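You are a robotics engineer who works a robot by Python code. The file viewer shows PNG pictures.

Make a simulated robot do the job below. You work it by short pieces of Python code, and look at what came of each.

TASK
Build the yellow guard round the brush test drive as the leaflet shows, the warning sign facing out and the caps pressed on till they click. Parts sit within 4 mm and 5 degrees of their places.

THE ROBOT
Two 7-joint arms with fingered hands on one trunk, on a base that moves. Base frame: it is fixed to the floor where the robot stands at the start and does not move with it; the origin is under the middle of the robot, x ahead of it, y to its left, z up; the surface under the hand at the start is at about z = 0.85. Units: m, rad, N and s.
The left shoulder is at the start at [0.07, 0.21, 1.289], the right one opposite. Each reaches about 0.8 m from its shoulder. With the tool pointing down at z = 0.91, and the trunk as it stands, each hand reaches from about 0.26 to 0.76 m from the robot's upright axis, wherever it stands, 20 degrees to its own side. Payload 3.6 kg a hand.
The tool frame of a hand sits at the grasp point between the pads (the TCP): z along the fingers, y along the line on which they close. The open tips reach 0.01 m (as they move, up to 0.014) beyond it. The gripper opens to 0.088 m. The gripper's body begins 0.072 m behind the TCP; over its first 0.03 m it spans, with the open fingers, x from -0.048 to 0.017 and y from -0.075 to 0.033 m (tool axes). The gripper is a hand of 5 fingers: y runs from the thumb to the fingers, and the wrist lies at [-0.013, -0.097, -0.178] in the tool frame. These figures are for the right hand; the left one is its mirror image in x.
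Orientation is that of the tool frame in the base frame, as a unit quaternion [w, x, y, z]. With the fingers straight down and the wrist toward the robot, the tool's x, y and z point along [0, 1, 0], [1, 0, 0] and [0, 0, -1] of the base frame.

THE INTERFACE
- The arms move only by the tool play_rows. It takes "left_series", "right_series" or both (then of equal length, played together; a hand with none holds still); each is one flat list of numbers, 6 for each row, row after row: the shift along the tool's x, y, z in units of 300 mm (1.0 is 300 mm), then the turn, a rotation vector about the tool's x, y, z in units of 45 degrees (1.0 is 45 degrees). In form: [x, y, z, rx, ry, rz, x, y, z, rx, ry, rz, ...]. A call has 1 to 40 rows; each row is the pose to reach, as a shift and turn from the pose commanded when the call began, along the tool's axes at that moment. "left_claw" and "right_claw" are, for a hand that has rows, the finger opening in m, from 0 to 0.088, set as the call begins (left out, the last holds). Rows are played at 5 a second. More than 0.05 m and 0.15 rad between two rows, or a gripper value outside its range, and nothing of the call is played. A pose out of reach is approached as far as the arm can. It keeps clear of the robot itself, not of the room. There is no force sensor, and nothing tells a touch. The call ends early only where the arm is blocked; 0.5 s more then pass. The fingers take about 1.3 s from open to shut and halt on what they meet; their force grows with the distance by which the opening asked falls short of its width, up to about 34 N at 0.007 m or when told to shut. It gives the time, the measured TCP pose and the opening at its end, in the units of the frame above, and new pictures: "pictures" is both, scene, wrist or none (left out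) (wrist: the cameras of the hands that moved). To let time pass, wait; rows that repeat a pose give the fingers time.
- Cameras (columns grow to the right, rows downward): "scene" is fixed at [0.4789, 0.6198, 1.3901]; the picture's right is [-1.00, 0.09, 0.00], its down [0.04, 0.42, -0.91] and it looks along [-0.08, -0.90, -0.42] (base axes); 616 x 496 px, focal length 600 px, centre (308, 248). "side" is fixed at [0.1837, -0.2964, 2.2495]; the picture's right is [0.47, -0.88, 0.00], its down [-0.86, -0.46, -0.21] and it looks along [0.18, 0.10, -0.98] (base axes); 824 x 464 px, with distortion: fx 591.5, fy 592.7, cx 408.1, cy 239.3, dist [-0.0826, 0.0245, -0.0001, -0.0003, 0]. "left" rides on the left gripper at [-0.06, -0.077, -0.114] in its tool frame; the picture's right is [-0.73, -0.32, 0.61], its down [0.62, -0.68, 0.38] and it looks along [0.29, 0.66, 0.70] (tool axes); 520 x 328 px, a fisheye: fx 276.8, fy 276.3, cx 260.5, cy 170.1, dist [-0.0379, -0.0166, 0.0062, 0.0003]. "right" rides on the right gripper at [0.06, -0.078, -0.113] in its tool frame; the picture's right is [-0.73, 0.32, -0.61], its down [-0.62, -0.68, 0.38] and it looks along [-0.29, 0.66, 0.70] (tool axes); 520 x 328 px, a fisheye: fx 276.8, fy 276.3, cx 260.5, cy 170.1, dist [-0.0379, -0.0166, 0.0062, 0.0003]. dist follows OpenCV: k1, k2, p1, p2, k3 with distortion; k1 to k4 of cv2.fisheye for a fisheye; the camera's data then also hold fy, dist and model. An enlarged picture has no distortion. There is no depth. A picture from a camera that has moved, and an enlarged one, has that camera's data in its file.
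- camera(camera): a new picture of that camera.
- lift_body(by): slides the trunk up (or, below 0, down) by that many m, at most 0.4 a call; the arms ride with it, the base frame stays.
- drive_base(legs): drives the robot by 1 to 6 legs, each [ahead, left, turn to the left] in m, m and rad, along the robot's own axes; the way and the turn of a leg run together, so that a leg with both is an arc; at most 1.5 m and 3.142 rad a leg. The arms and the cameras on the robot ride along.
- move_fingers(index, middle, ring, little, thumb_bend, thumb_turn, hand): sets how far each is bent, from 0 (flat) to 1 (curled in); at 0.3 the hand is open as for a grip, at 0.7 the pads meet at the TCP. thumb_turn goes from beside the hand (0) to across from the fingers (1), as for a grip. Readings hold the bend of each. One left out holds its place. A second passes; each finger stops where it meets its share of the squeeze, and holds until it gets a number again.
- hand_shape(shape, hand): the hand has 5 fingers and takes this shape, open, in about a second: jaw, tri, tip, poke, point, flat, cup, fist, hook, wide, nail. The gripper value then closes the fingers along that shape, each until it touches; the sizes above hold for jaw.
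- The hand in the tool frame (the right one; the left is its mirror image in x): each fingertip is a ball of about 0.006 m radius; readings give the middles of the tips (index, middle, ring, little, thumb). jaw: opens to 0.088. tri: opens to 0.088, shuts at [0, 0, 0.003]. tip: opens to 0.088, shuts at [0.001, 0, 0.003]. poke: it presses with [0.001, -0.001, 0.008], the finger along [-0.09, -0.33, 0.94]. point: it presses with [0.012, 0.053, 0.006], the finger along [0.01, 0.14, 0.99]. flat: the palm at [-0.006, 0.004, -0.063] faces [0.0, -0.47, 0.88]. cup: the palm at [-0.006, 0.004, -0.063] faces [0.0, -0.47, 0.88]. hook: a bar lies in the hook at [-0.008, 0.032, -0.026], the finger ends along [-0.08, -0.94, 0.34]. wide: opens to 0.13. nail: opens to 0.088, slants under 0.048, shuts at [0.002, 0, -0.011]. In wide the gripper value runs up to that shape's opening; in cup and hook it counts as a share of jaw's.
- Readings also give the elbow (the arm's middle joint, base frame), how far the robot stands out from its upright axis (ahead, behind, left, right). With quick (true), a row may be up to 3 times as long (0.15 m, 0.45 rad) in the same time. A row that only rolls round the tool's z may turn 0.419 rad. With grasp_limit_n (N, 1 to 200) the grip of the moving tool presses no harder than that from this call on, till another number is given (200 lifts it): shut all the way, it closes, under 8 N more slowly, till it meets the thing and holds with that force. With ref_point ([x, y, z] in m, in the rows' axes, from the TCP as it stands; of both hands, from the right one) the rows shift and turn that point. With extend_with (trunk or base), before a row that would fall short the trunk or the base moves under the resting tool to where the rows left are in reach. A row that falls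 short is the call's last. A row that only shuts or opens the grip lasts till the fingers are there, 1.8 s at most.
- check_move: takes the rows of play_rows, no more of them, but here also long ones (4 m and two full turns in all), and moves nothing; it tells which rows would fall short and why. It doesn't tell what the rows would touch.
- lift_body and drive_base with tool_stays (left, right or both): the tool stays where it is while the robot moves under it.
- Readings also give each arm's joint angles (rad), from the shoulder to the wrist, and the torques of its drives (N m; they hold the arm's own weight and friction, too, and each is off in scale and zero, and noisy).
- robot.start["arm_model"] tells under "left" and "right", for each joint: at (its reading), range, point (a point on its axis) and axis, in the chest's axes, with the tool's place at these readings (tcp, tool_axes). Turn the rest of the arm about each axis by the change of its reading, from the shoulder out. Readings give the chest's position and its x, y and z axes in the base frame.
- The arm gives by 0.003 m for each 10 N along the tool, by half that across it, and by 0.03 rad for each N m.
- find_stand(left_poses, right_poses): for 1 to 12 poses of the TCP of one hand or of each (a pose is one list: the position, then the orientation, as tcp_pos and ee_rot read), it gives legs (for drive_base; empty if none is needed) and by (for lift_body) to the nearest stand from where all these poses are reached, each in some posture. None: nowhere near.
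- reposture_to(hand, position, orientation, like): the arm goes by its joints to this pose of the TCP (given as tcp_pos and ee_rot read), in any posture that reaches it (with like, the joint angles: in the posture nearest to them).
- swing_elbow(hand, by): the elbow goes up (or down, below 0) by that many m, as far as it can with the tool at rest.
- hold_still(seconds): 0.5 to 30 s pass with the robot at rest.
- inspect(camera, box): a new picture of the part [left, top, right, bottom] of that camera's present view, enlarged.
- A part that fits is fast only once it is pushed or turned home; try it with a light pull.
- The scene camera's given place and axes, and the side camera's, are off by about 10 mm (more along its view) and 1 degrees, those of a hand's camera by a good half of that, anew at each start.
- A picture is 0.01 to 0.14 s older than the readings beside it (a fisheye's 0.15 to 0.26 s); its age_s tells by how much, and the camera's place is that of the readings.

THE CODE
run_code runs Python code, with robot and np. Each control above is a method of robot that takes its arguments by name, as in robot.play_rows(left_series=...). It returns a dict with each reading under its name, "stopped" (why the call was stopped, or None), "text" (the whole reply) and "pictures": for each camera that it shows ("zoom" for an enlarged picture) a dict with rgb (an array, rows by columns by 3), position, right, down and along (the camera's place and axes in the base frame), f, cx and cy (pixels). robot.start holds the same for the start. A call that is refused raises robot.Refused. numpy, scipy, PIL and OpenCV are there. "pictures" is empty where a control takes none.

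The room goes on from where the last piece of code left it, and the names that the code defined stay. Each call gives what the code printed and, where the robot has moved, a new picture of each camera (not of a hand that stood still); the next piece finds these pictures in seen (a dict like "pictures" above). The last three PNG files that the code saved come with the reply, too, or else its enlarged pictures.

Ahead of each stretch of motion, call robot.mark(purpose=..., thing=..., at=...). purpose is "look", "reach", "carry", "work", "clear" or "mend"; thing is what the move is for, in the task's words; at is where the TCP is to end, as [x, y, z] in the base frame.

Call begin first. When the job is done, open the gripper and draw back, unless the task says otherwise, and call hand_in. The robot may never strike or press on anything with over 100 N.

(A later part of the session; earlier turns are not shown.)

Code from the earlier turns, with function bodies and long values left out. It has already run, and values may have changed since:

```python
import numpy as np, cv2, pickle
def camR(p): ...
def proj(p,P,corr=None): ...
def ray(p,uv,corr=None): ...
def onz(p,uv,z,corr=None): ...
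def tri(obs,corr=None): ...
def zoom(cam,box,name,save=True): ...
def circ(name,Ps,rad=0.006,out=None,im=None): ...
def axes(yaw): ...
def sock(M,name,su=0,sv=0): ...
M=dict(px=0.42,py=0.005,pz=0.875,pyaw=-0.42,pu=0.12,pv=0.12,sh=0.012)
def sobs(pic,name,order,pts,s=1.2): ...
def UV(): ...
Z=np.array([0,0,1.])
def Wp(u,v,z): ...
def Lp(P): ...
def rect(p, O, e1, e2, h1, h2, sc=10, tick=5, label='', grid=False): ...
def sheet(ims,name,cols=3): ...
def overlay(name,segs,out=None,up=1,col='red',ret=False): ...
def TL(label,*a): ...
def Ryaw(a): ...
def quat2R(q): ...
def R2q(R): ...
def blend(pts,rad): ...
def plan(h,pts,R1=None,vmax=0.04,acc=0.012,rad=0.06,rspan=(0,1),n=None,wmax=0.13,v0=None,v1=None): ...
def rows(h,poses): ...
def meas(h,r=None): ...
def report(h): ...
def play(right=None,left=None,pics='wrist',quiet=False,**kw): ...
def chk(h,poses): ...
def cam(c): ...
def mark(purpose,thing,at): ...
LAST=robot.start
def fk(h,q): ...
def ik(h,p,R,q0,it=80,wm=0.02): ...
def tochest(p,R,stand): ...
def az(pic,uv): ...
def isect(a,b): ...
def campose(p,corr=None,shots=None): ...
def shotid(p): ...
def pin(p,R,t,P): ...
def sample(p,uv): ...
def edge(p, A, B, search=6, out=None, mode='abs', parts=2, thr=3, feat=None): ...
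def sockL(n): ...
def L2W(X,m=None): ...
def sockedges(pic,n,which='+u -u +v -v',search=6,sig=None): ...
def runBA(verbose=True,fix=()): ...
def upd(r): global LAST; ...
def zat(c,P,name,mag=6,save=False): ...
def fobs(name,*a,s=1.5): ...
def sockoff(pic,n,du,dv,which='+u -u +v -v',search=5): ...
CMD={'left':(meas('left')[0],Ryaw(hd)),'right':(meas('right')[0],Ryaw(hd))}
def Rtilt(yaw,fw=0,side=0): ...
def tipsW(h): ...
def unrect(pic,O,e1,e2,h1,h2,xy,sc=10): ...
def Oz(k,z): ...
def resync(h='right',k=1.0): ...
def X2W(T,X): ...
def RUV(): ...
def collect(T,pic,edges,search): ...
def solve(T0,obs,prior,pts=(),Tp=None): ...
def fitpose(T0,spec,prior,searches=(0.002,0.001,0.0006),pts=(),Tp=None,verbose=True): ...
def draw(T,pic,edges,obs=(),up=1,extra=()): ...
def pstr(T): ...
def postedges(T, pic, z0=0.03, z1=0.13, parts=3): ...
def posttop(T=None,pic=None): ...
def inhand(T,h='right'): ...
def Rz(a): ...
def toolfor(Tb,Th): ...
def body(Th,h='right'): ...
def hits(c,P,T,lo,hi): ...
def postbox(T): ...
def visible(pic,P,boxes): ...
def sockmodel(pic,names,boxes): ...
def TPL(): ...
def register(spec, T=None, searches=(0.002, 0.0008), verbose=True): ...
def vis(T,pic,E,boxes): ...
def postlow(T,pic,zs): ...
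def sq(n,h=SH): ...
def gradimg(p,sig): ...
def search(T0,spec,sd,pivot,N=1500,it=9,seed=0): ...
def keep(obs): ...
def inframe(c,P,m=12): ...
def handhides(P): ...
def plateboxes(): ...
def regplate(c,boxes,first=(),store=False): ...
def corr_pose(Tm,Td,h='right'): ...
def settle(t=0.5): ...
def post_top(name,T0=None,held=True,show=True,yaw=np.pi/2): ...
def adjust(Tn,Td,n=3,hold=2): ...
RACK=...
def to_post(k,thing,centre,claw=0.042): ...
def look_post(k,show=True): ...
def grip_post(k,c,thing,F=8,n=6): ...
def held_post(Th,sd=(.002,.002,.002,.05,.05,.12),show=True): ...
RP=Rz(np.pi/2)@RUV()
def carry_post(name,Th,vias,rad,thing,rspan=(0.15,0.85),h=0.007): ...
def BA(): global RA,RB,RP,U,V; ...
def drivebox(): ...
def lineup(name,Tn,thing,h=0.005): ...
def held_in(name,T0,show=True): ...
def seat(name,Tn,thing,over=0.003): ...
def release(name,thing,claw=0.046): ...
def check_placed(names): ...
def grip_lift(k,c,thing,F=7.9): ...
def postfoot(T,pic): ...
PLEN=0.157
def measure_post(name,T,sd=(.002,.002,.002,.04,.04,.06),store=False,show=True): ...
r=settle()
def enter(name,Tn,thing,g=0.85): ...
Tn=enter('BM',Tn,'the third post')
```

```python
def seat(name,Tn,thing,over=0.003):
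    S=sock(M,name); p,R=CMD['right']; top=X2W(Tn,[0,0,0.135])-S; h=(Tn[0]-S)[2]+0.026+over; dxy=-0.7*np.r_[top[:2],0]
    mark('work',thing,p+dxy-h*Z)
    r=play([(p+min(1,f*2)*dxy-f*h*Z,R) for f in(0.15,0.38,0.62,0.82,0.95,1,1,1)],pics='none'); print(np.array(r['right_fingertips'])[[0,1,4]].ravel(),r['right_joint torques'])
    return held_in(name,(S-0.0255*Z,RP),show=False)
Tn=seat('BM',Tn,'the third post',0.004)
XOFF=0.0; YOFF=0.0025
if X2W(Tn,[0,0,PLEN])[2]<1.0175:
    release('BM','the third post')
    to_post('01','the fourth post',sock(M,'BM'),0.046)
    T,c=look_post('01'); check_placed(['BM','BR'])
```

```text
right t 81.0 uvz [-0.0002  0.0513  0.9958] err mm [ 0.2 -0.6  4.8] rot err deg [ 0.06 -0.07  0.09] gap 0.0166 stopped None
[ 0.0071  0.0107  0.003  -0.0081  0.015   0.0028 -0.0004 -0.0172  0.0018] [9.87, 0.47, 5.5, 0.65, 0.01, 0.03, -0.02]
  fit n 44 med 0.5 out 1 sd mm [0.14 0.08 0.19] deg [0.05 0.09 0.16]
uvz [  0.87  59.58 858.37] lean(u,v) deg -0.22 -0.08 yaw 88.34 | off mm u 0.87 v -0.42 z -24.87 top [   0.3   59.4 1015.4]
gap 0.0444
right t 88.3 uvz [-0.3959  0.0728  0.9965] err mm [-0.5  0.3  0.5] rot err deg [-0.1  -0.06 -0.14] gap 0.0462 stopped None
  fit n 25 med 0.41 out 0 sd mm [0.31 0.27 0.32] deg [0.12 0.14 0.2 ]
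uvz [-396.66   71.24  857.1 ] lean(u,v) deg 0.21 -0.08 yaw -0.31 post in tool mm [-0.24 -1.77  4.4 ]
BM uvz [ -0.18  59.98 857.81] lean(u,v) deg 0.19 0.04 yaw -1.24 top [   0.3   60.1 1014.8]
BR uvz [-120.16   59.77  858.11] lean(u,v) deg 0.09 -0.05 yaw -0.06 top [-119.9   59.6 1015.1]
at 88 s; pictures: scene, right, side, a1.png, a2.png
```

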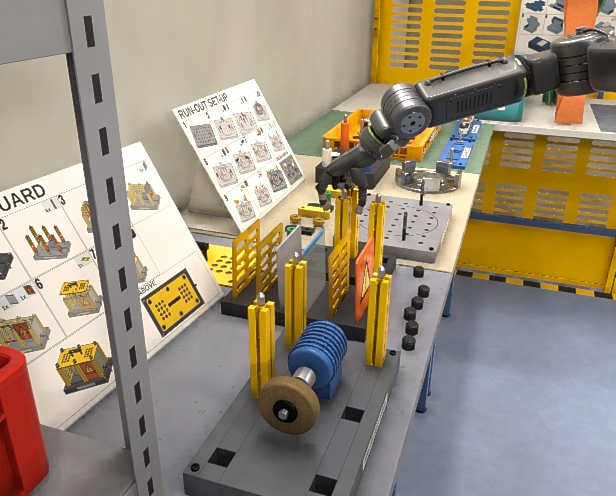

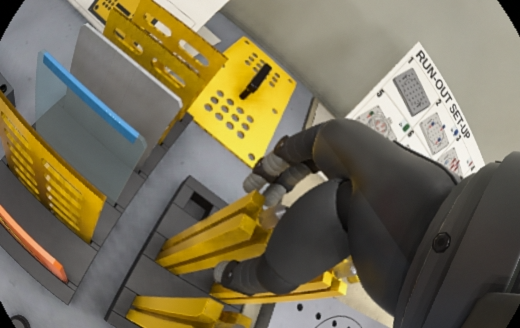

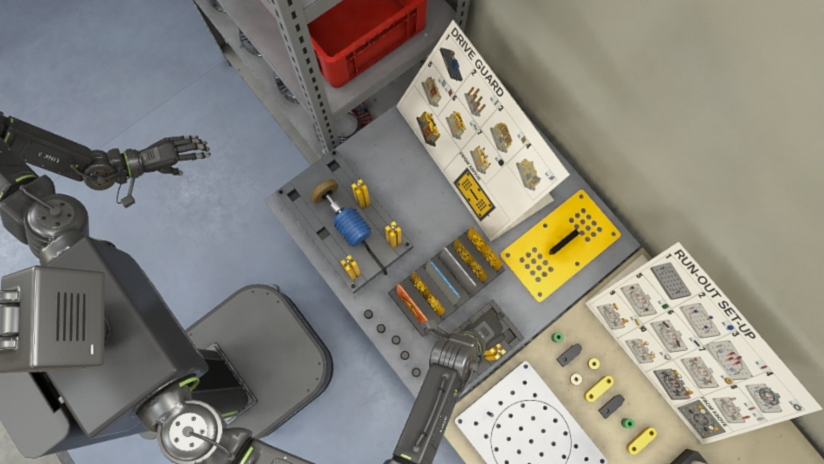

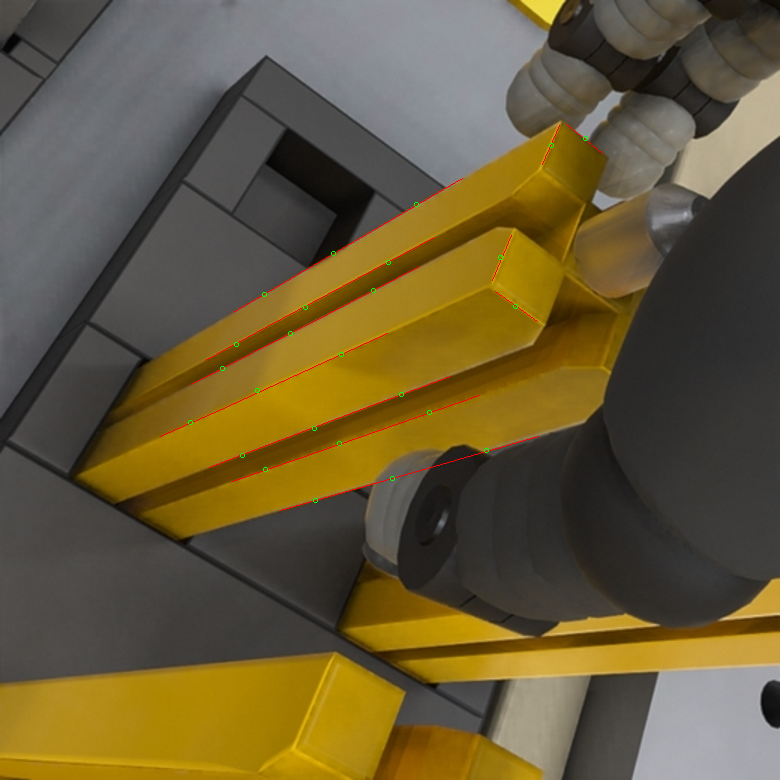

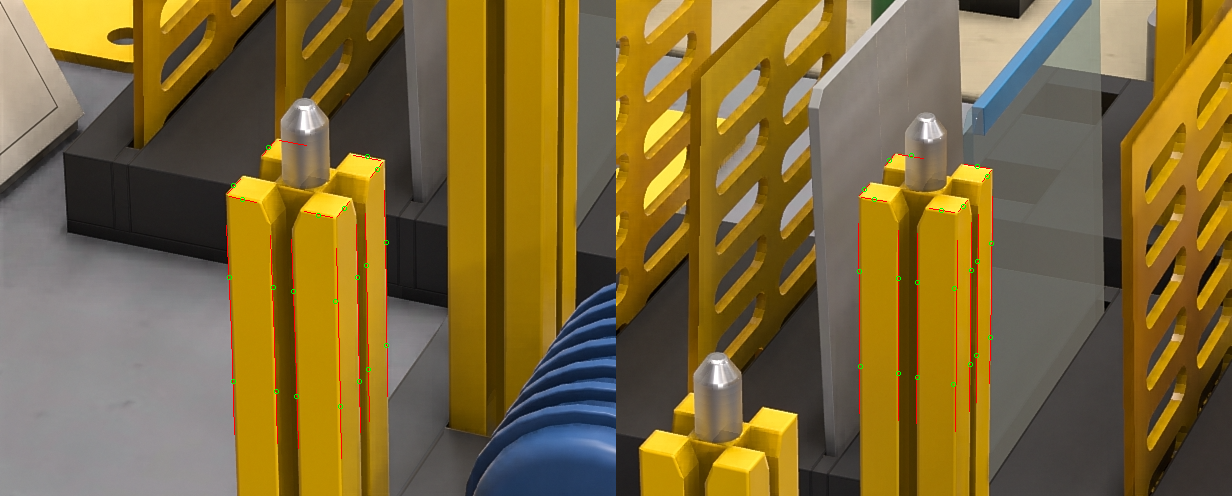

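```python
T=grip_lift('01',c,'the fourth post')
```

```text
right t 91.8 uvz [-0.3965  0.0728  0.996 ] err mm [-0.8 -0.4  0. ] rot err deg [-0.1  -0.06 -0.14] gap 0.0151 stopped None
[ 0.0068  0.0123  0.0021 -0.0075  0.0116  0.0033 -0.0002 -0.0145  0.002 ]
right t 93.3 uvz [-0.3958  0.0742  1.0452] err mm [-0.1  0.9 -0.8] rot err deg [-0.13 -0.22 -0.08] gap 0.0137 stopped None
[ 0.0071  0.0106  0.0025 -0.0075  0.0116  0.0033  0.0004 -0.0154  0.0028]
  fit n 50 med 0.29 out 0 sd mm [0.06 0.06 0.26] deg [0.04 0.05 0.13]
uvz [-395.32   72.3   908.74] lean(u,v) deg 0.64 -1.88 yaw 0.23
tips in post frame [ 16.9   5.1 133.5  17.8  -9.5 132.6  -9.2  -1.5 134. ]
at 93 s; pictures: scene, right, side, a1.png
```

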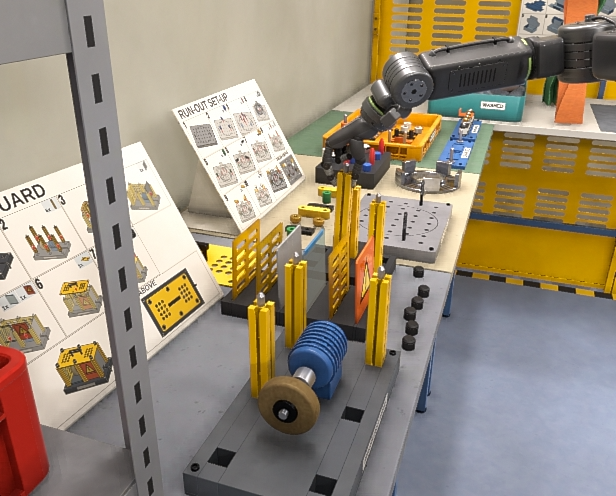

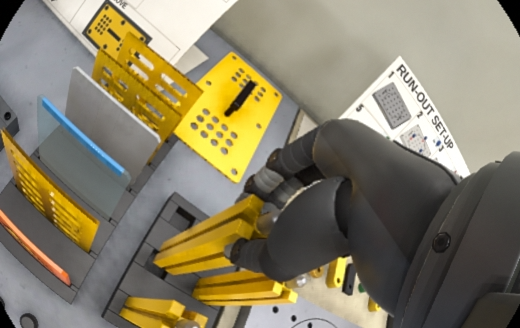

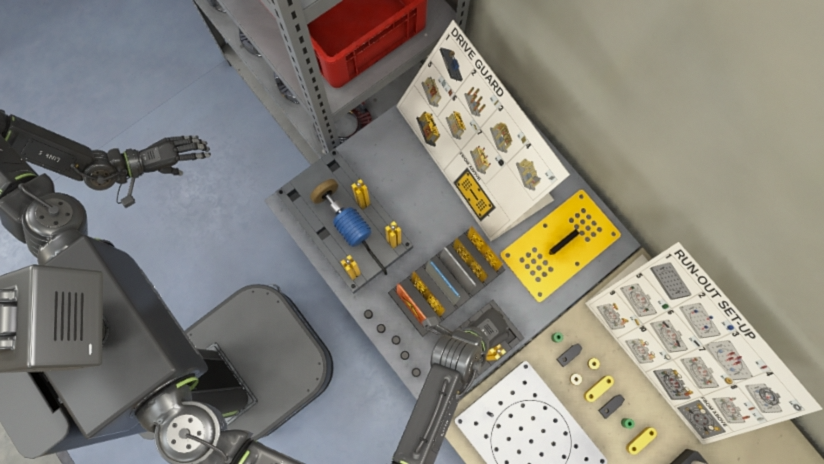

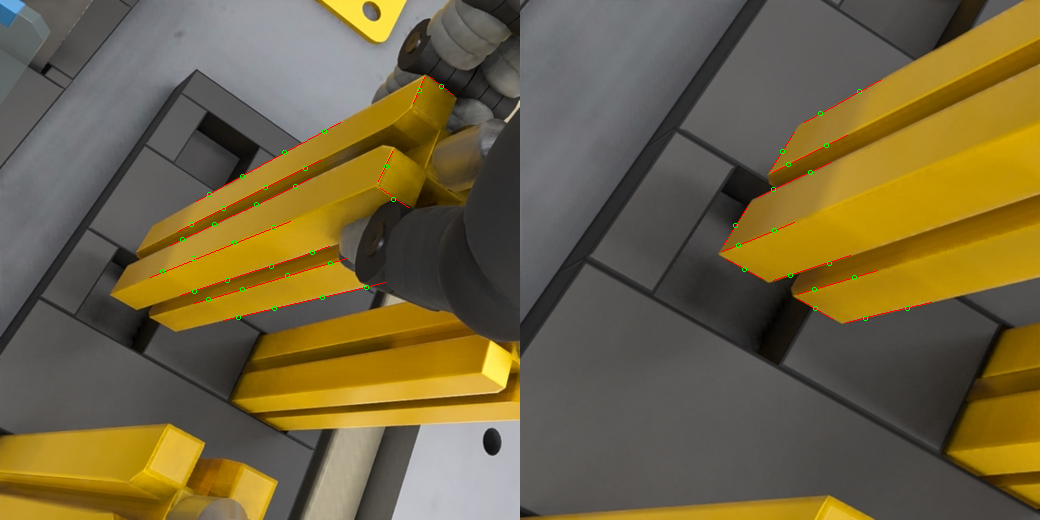

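```python
Th=inhand(T); q=Lp(T[0])
Tn=carry_post('BL',Th,[(q[0],q[1],1.015),(-0.18,0.125,1.015),(0.04,0.125,1.0),(0.12,0.06,0.96)],[0.04,0.08,0.06,0.045],'the fourth post',rspan=(0.15,0.75))
```

```text
right t 99.6 uvz [0.1262 0.0634 1.0278] err mm [-0.1  1.4  1.3] rot err deg [-0.05  0.15  0.13] gap 0.0149 stopped None
25 [ 0.0071  0.0106  0.0025 -0.0075  0.0116  0.0033 -0.0003 -0.015   0.0026]
  reg right 12 mm [ 0.4 -0.2 -0.5] deg [0.07 0.01 0.01] med 0.08
  reg left 20 mm [ 0.5  1.  -0.9] deg [ 0.03  0.02 -0.07] med 0.18
  fit n 109 med 1.34 out 33 sd mm [0.03 0.03 0.07] deg [0.04 0.05 0.12]
uvz [126.96  65.89 890.21] lean(u,v) deg -2.35 -1.59 yaw 94.07 | off mm u 6.96 v 5.89 z 6.97
at 100 s; pictures: scene, right, side, a1.png
```

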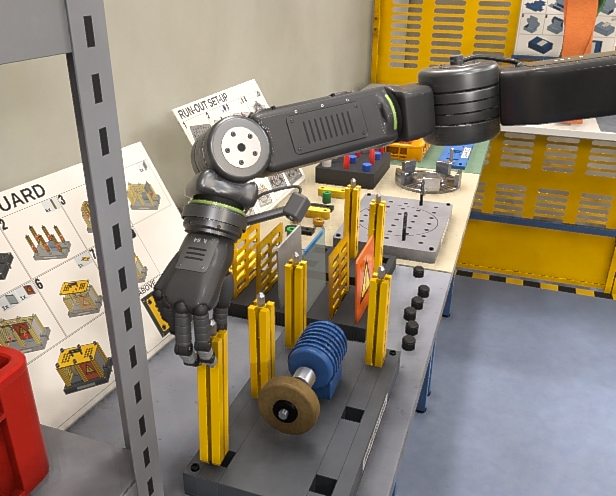

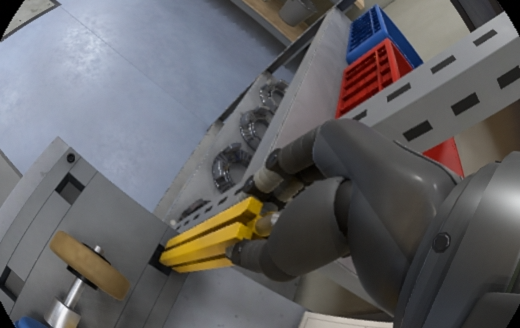

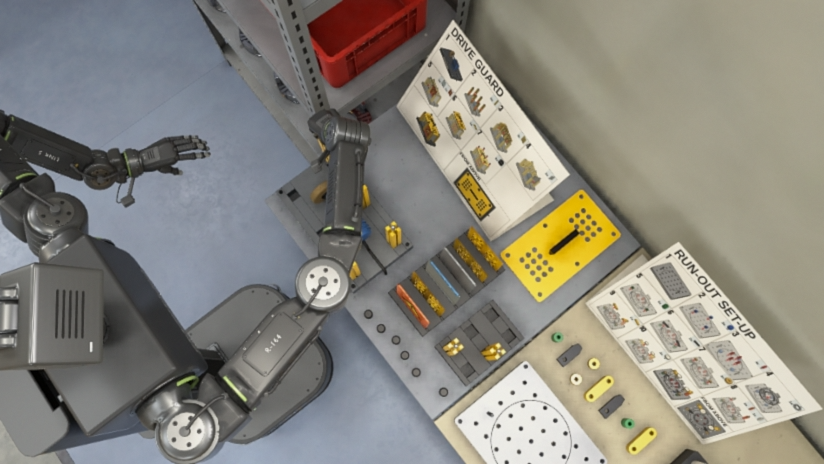

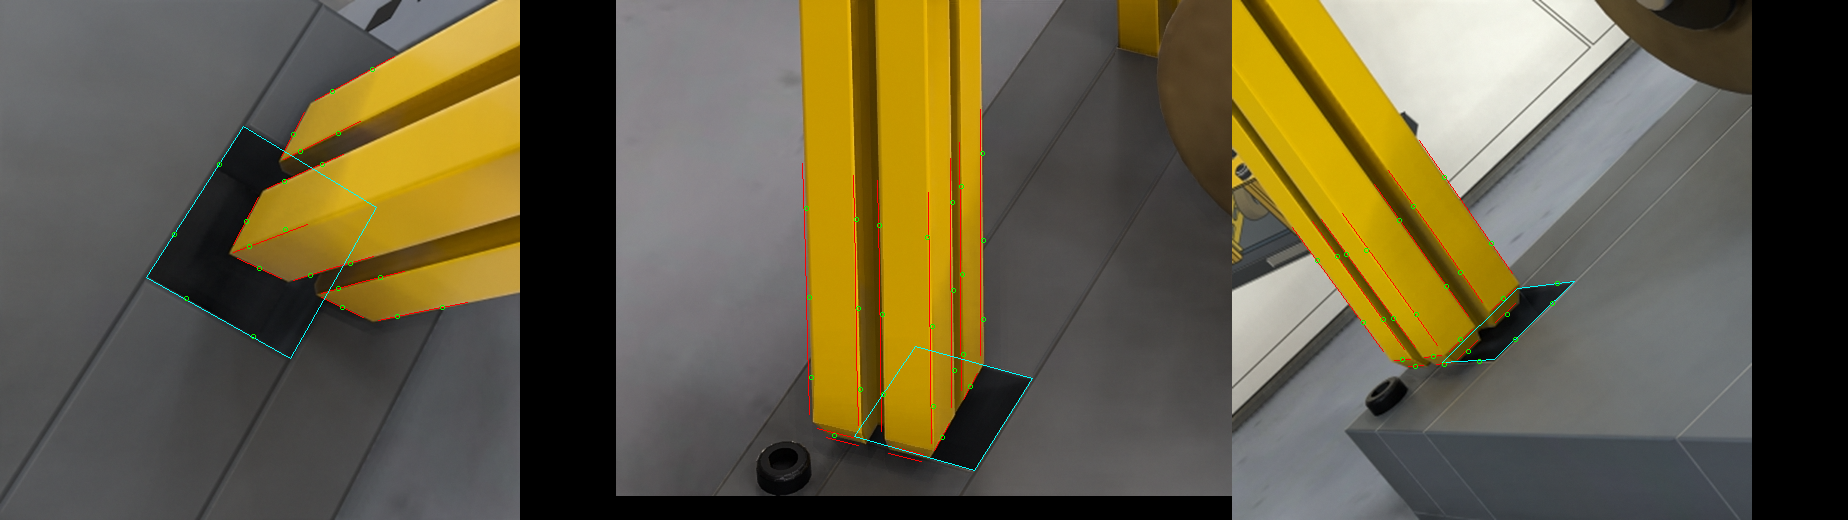

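```python
r=settle(); print(r['right_finger_gap'],np.array(r['right_fingertips'])[[0,1,4]].ravel())
Tn=measure_post('BL',Tn,(.001,.001,.002,.015,.015,.03),show=False)
Tn=lineup('BL',Tn,'the fourth post',0.005)
```

```text
0.0136 [ 0.0071  0.0106  0.0025 -0.0083  0.0119  0.0034  0.0006 -0.0154  0.0022]
  reg right 12 mm [ 0.3 -0.1 -1.2] deg [-0.   -0.04  0.  ] med 0.12
  reg left 19 mm [ 0.5  0.8 -1. ] deg [ 0.01  0.03 -0.07] med 0.18
  fit n 113 med 0.56 out 7 sd mm [0.02 0.02 0.06] deg [0.03 0.03 0.09]
uvz [125.14  64.42 890.11] lean(u,v) deg -1.81 -0.87 yaw 92.26 | off mm u 5.14 v 4.42 z 6.87
right t 101.4 uvz [0.1242 0.0602 1.025 ] err mm [-1.2  0.3  0.4] rot err deg [ 0.07  0.3  -0.  ] gap 0.0136 stopped None
[ 0.0071  0.0106  0.0025 -0.0083  0.0119  0.0034  0.0006 -0.0154  0.0022]
  reg right 16 mm [ 0.3 -0.1 -0.3] deg [0.02 0.03 0.02] med 0.22
  reg left 18 mm [ 0.5  1.  -0.7] deg [ 0.05  0.03 -0.04] med 0.2
  fit n 113 med 0.71 out 8 sd mm [0.03 0.03 0.07] deg [0.03 0.03 0.11]
uvz [120.81  60.43 887.71] lean(u,v) deg -0.25 0.04 yaw 89.75 | off mm u 0.81 v 0.43 z 4.47
at 101 s; pictures: scene, side, a1.png
```

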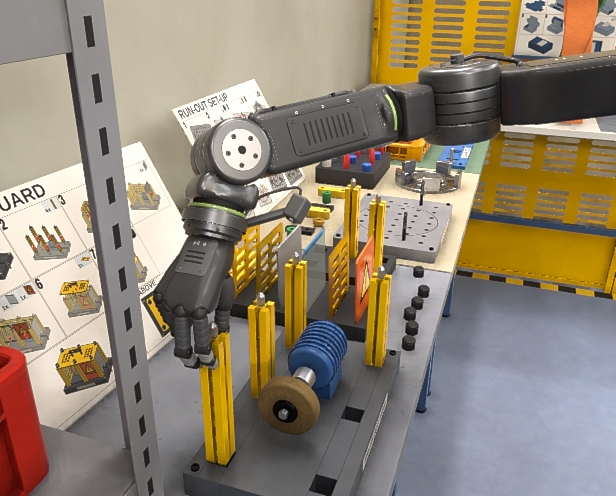

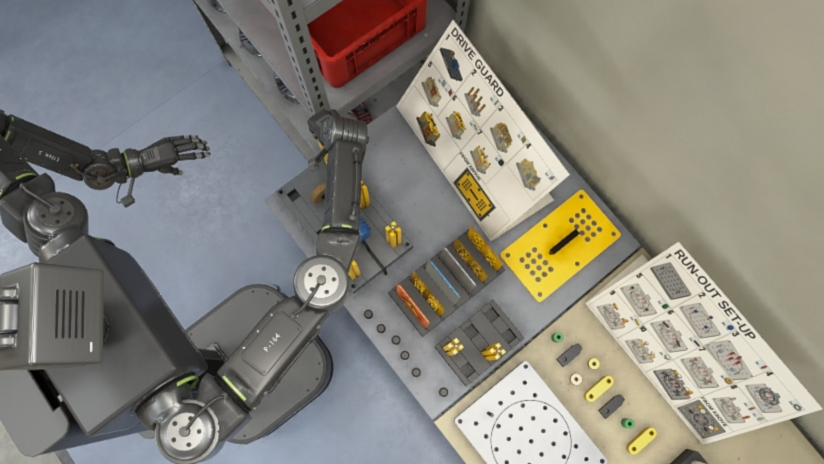

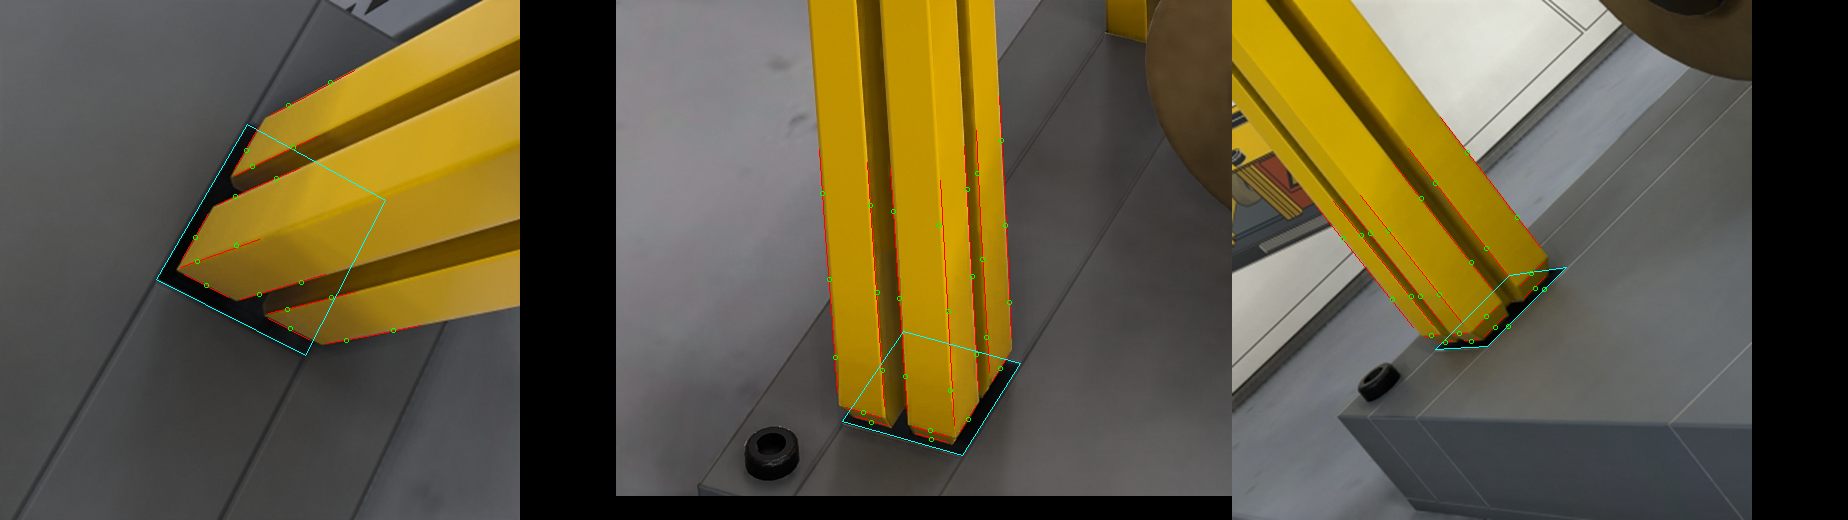

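```python
Tn=enter('BL',Tn,'the fourth post')
if (Tn[0]-sock(M,'BL'))[2]<-0.002:
    Tn=seat('BL',Tn,'the fourth post',0.004)
```

```text
right t 102.7 uvz [0.1246 0.061  1.017 ] err mm [-0.2  1.5  0.9] rot err deg [ 0.07  0.3  -0.  ] gap 0.0136 stopped None
[ 0.0071  0.0106  0.0025 -0.0083  0.0119  0.0034  0.0006 -0.0154  0.0022] [13.08, -1.06, 7.31, 0.51, 0.4, 0.55, 0.03]
  fit n 53 med 0.8 out 5 sd mm [0.08 0.05 0.15] deg [0.03 0.05 0.18]
uvz [119.46  60.09 878.38] lean(u,v) deg -0.18 -0.10 yaw 89.87 | off mm u -0.54 v 0.09 z -4.86 top [ 119.    59.8 1035.4]
right t 104.4 uvz [0.125  0.0593 0.9956] err mm [-0.5 -0.3  4.6] rot err deg [-0.06  0.21  0.12] gap 0.0136 stopped None
[ 0.0071  0.0106  0.0025 -0.0083  0.0119  0.0034  0.0006 -0.0154  0.0022] [8.98, -0.88, 2.38, -0.25, -0.07, -0.32, -0.07]
  fit n 47 med 0.4 out 3 sd mm [0.07 0.06 0.18] deg [0.04 0.05 0.14]
uvz [121.62  59.   857.44] lean(u,v) deg -0.12 -0.23 yaw 90.10 | off mm u 1.62 v -1.00 z -25.80 top [ 121.3   58.4 1014.4]
at 104 s; pictures: scene, right, side, a1.png
```

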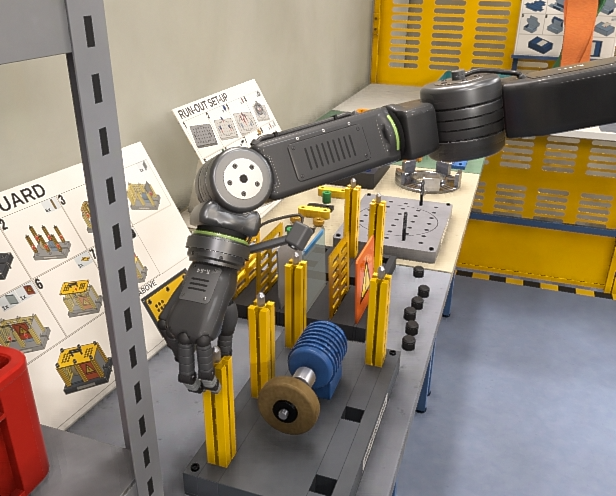

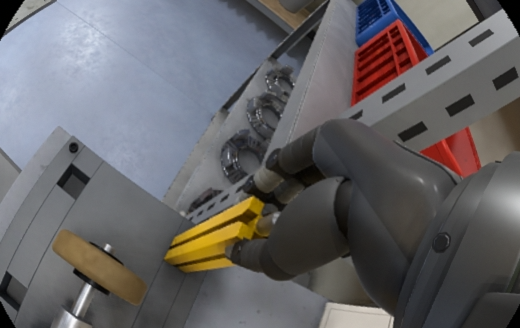

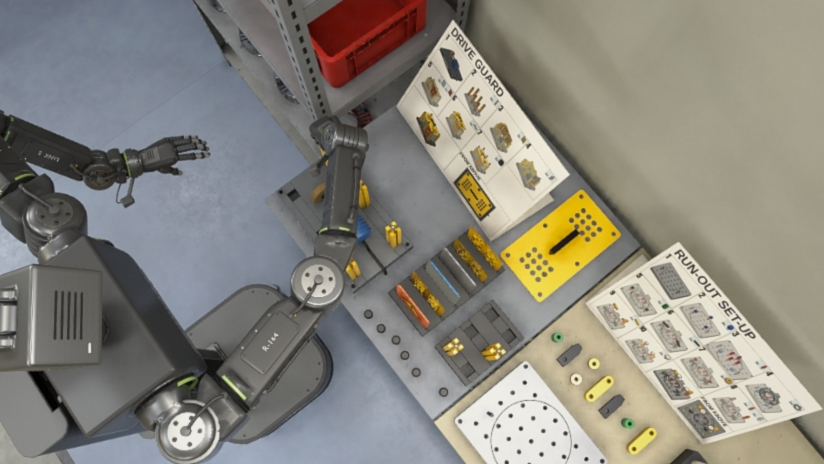

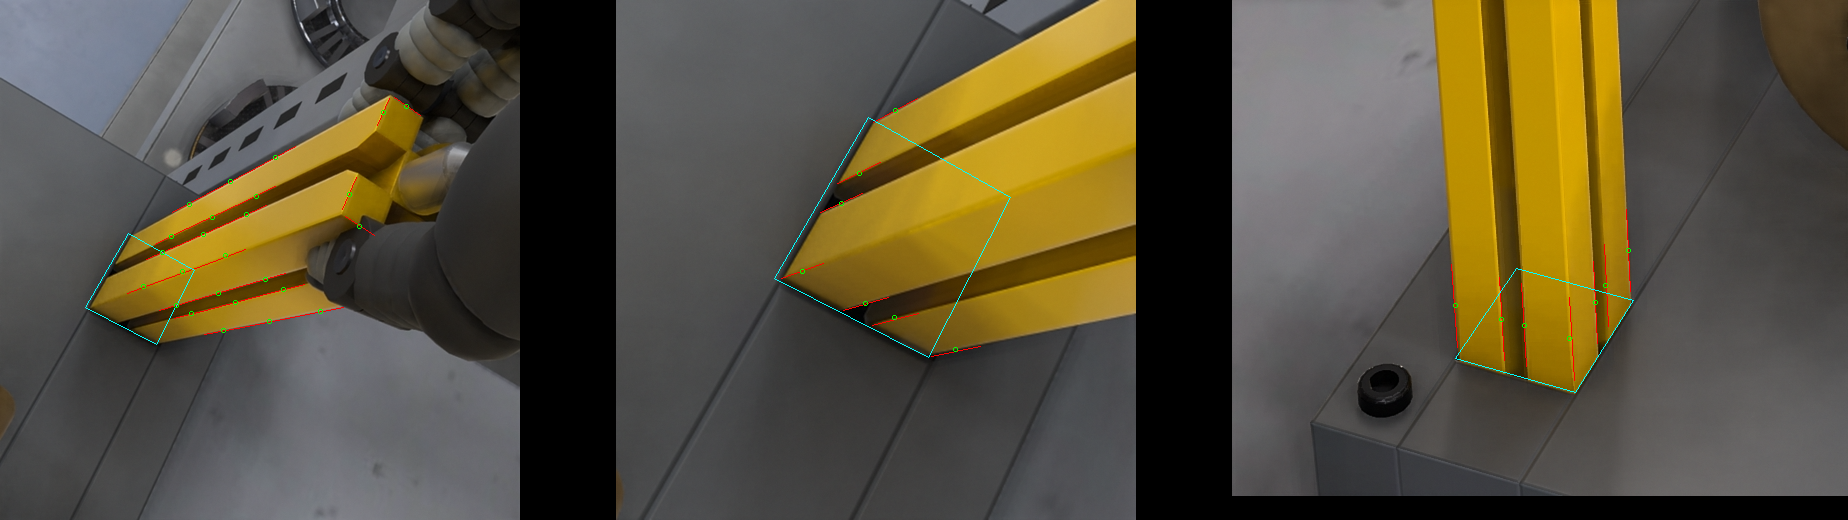

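```python
release('BL','the fourth post')
if LAST['right_finger_gap']<0.042: r=settle(); print(r['right_finger_gap'])
XOFF=0.002
if LAST['right_finger_gap']>0.042:
    to_post('00','the fifth post',sock(M,'BL'),0.046)
    T,c=look_post('00'); check_placed(['BL','BM'])
```

```text
gap 0.0462
right t 111.6 uvz [-0.3941  0.0112  0.9962] err mm [-0.7  0.7  0.2] rot err deg [0.35 0.09 0.02] gap 0.0456 stopped None
  fit n 25 med 0.51 out 1 sd mm [0.31 0.27 0.33] deg [0.12 0.14 0.24]
uvz [-394.74    9.63  858.17] lean(u,v) deg 0.18 -0.07 yaw -0.33 post in tool mm [-0.26 -1.72  3.04]
BL uvz [119.64  59.81 857.7 ] lean(u,v) deg 0.16 -0.03 yaw 0.07 top [ 120.1   59.7 1014.7]
BM uvz [ -0.18  59.98 857.8 ] lean(u,v) deg 0.19 0.04 yaw -1.24 top [   0.3   60.1 1014.8]
at 112 s; pictures: scene, right, side, a1.png, a2.png
```

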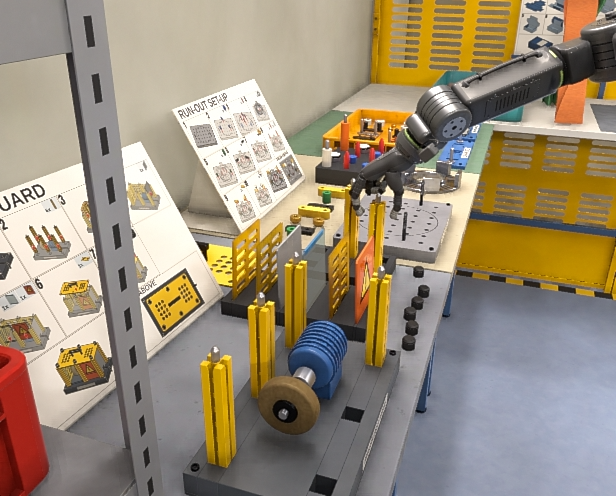

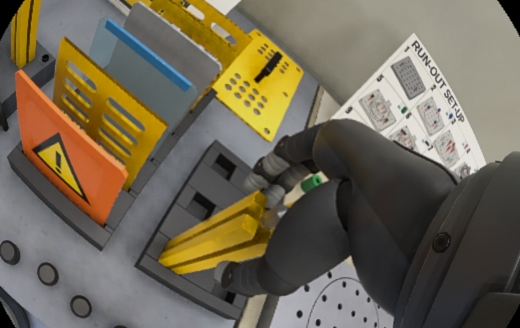

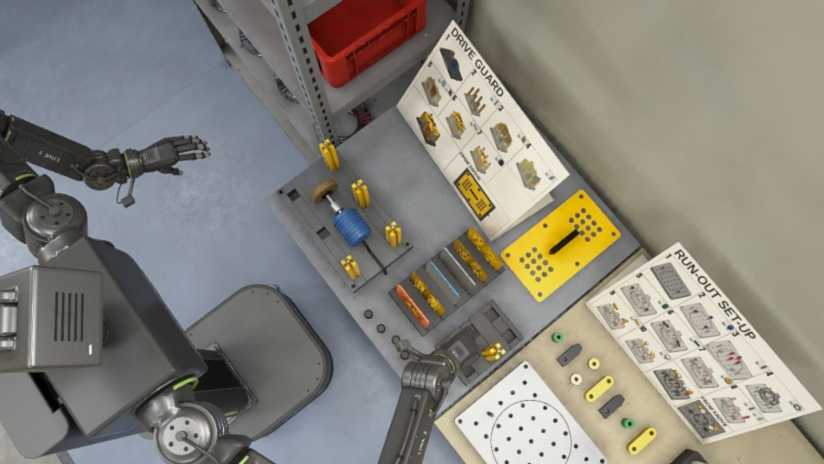

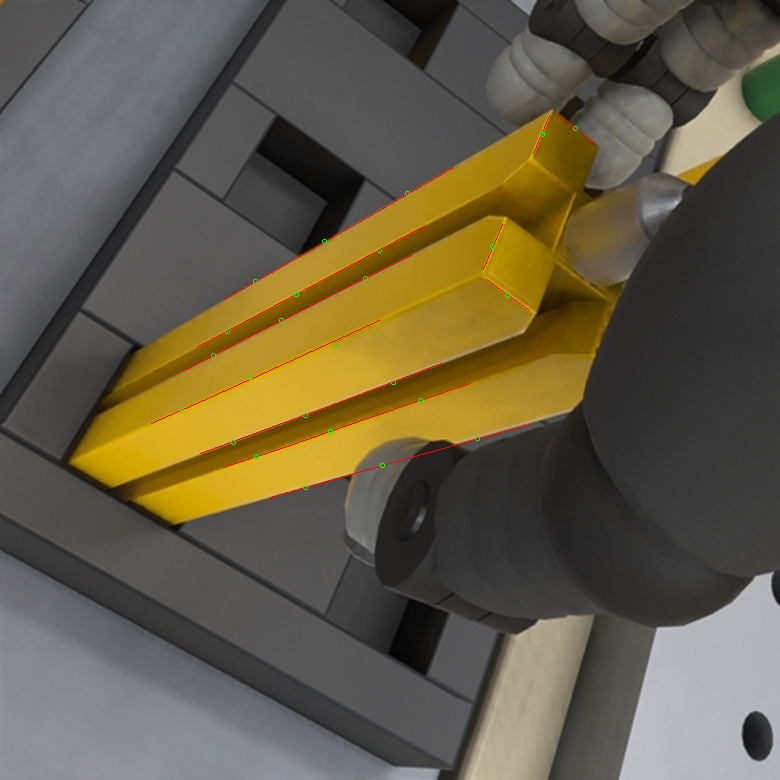

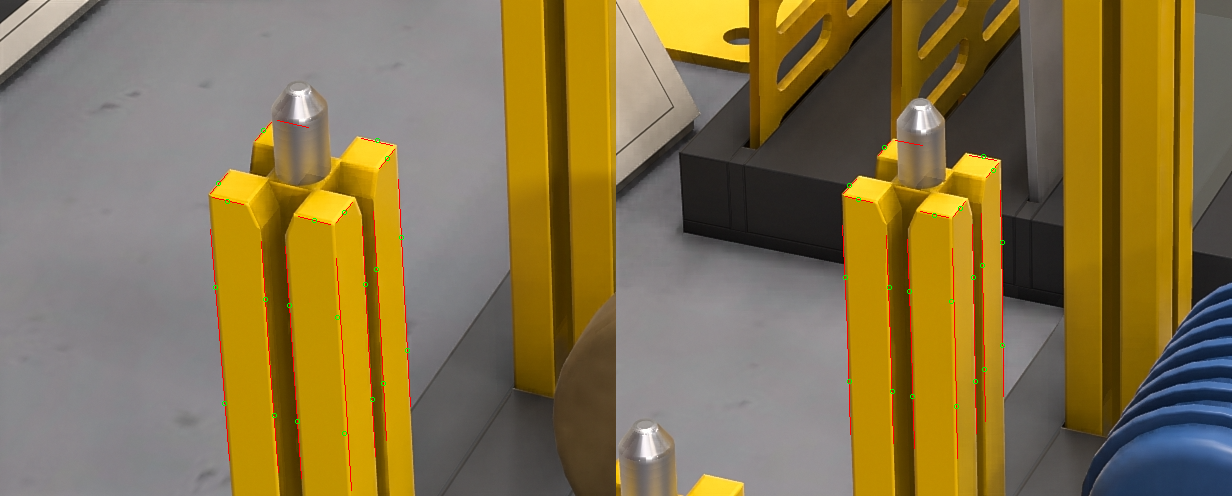

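```python
XOFF=0.0025
def grip_lift(k,c,thing,F=5):
    p,R=CMD['right']; p=p+R@np.array([c[0]+XOFF,c[1]+YOFF,0])
    mark('reach',thing,p)
    r=play([(p,R)]*7,pics='none',right_claw=0.0,grasp_limit_n=F); print(np.array(r['right_fingertips'])[[0,1,4]].ravel())
    if r['right_finger_gap']>0.0225: r=settle(); print(r['right_finger_gap'])
    if not 0.013<r['right_finger_gap']<0.024: print('odd gap'); return None
    Th=inhand((Wp(*RACK[k],1.015-PLEN),RUV()))
    p=p+0.05*Z; mark('carry',thing,p)
    ps=plan('right',[p],R,vmax=0.02,acc=0.006)
    r=play(ps+ps[-1:]*2,pics='none'); print(np.array(r['right_fingertips'])[[0,1,4]].ravel())
    T=held_post(Th,(.002,.002,.002,.03,.03,.08)); return T
T=grip_lift('00',c,'the fifth post')
```

```text
right t 113.5 uvz [-0.3911  0.0122  0.9977] err mm [0.  0.9 1.7] rot err deg [0.19 0.13 0.02] gap 0.0203 stopped None
[ 0.0066  0.0156  0.0033 -0.007   0.0156  0.0032 -0.0001 -0.0174  0.002 ]
right t 115.2 uvz [-0.3905  0.0119  1.0473] err mm [0.7 0.6 1.3] rot err deg [0.19 0.13 0.02] gap 0.019 stopped None
[ 0.0072  0.0137  0.003  -0.0076  0.014   0.0039 -0.0001 -0.0195  0.0033]
  fit n 48 med 0.26 out 2 sd mm [0.07 0.07 0.27] deg [0.04 0.05 0.15]
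uvz [-390.51   10.08  908.04] lean(u,v) deg -1.93 -0.49 yaw -0.28
tips in post frame [ 16.6  11.9 135.8  17.   -2.9 135.3 -16.5   4.4 136.1]
at 115 s; pictures: scene, right, side, a1.png
```

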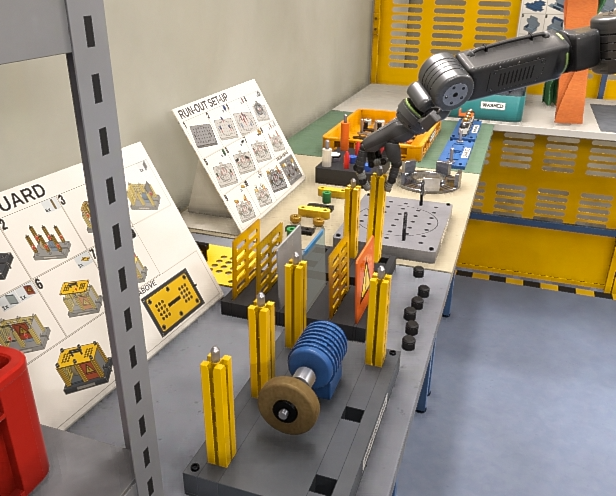

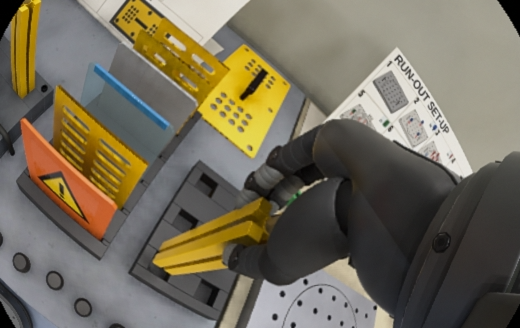

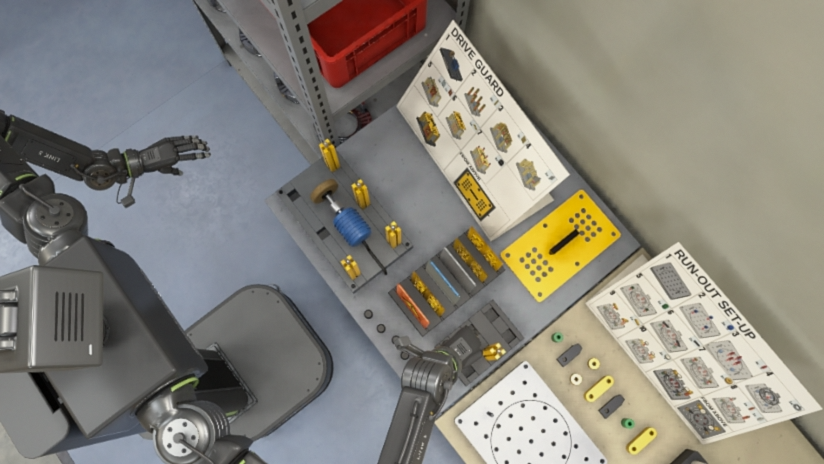

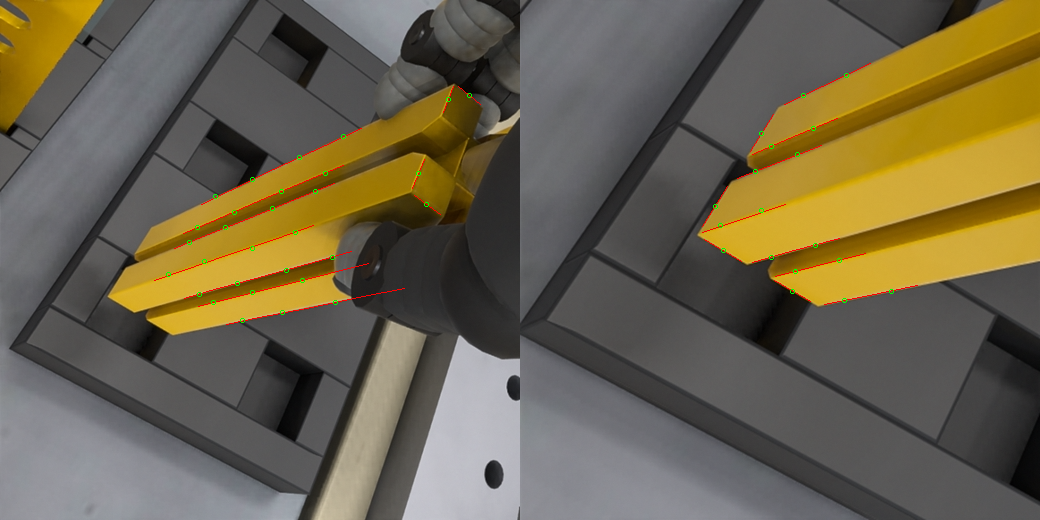

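```python
Th=inhand(T)
Tn=carry_post('FM',Th,[(-0.38,-0.065,0.925),(-0.14,-0.125,0.925),(-0.055,-0.12,0.925),(0,-0.06,0.92)],[0.05,0.06,0.04,0.025],'the fifth post',rspan=(0.05,0.75))
```

```text
right t 121.0 uvz [ 0.0015 -0.0632  1.0304] err mm [-1.5  1.5  1. ] rot err deg [ 0.12 -0.14  0.13] gap 0.0191 stopped None
23 [ 0.0072  0.0137  0.003  -0.0076  0.014   0.0039 -0.0001 -0.0195  0.0033]
  reg right 8 mm [-0.  -0.2 -0.1] deg [ 0.13 -0.01  0.02] med 0.16
  reg left 12 mm [-0.2  0.2 -0.2] deg [ 0.04 -0.04 -0.05] med 0.3
  fit n 109 med 1.32 out 7 sd mm [0.03 0.03 0.1 ] deg [0.03 0.05 0.12]
uvz [  1.02 -64.47 891.13] lean(u,v) deg 0.60 1.73 yaw 89.65 | off mm u 1.02 v -4.47 z 7.89
at 121 s; pictures: scene, right, side, a1.png
```

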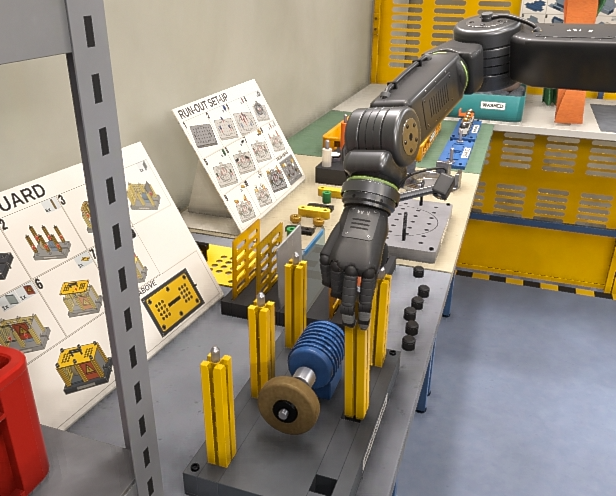

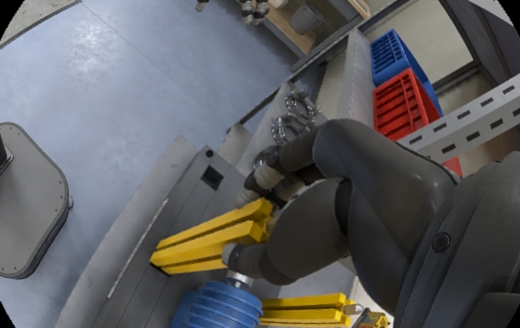

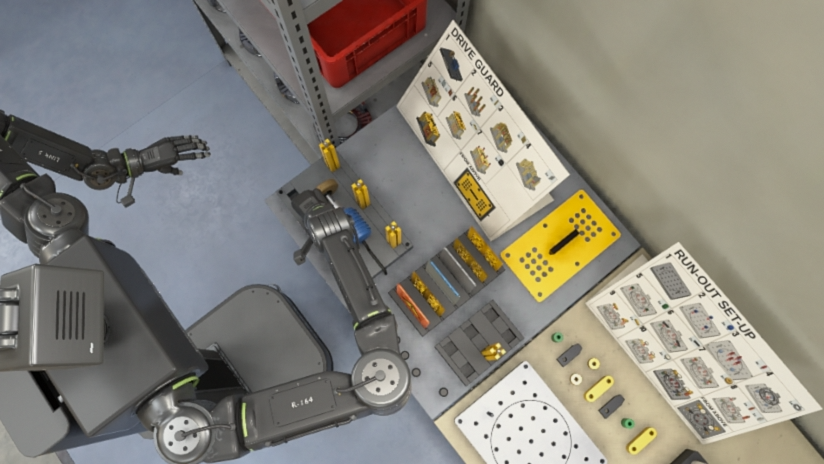

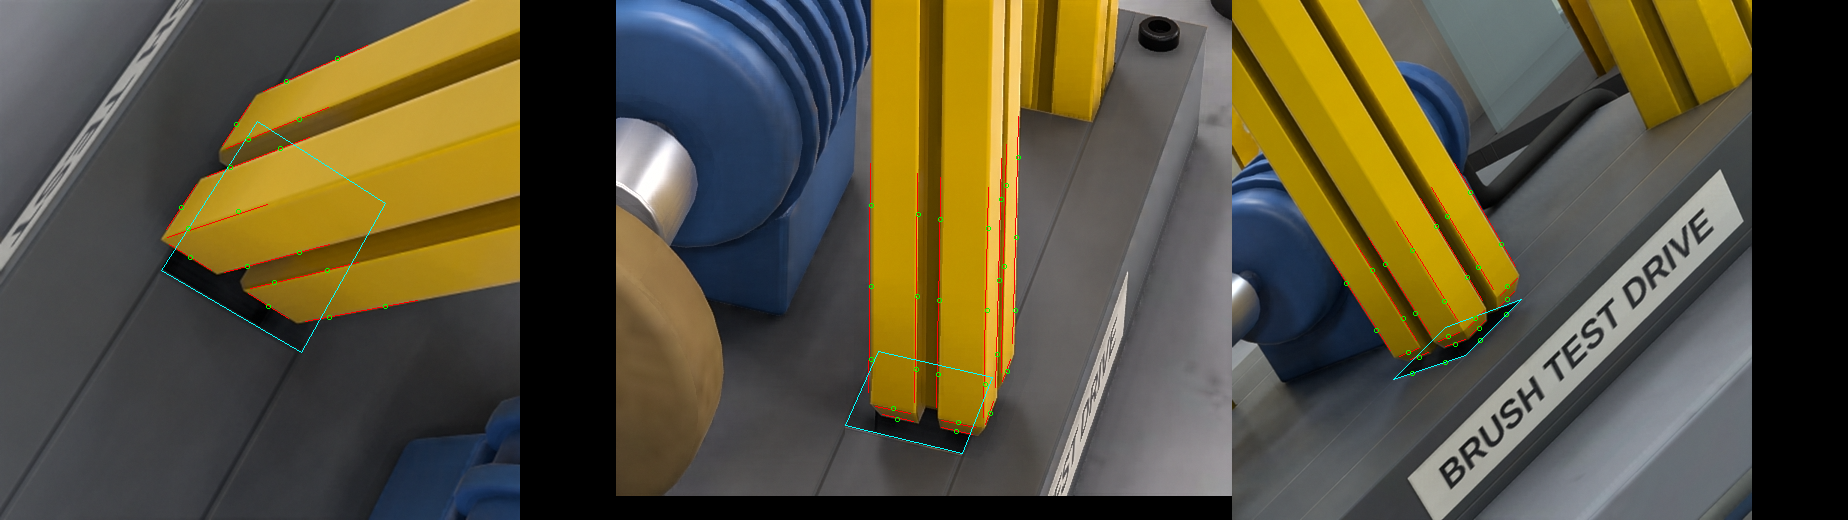

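```python
Tn=lineup('FM',Tn,'the fifth post',0.005)
```

```text
right t 122.3 uvz [-0.0003 -0.0652  1.0277] err mm [-0.8 -0.7  1.3] rot err deg [-0.01 -0.13  0.26] gap 0.0191 stopped None
[ 0.0072  0.0137  0.003  -0.0076  0.014   0.0039 -0.0001 -0.0195  0.0033]
  reg right 8 mm [ 0.1 -0.3  0.1] deg [0.16 0.03 0.02] med 0.05
  reg left 10 mm [-0.1  0.1 -0.1] deg [ 0.02 -0.05 -0.07] med 0.28
  fit n 110 med 0.69 out 15 sd mm [0.05 0.03 0.08] deg [0.03 0.05 0.11]
uvz [ -1.07 -61.23 888.79] lean(u,v) deg -0.03 0.48 yaw 90.01 | off mm u -1.07 v -1.23 z 5.55
at 122 s; pictures: scene, right, side, a1.png
```

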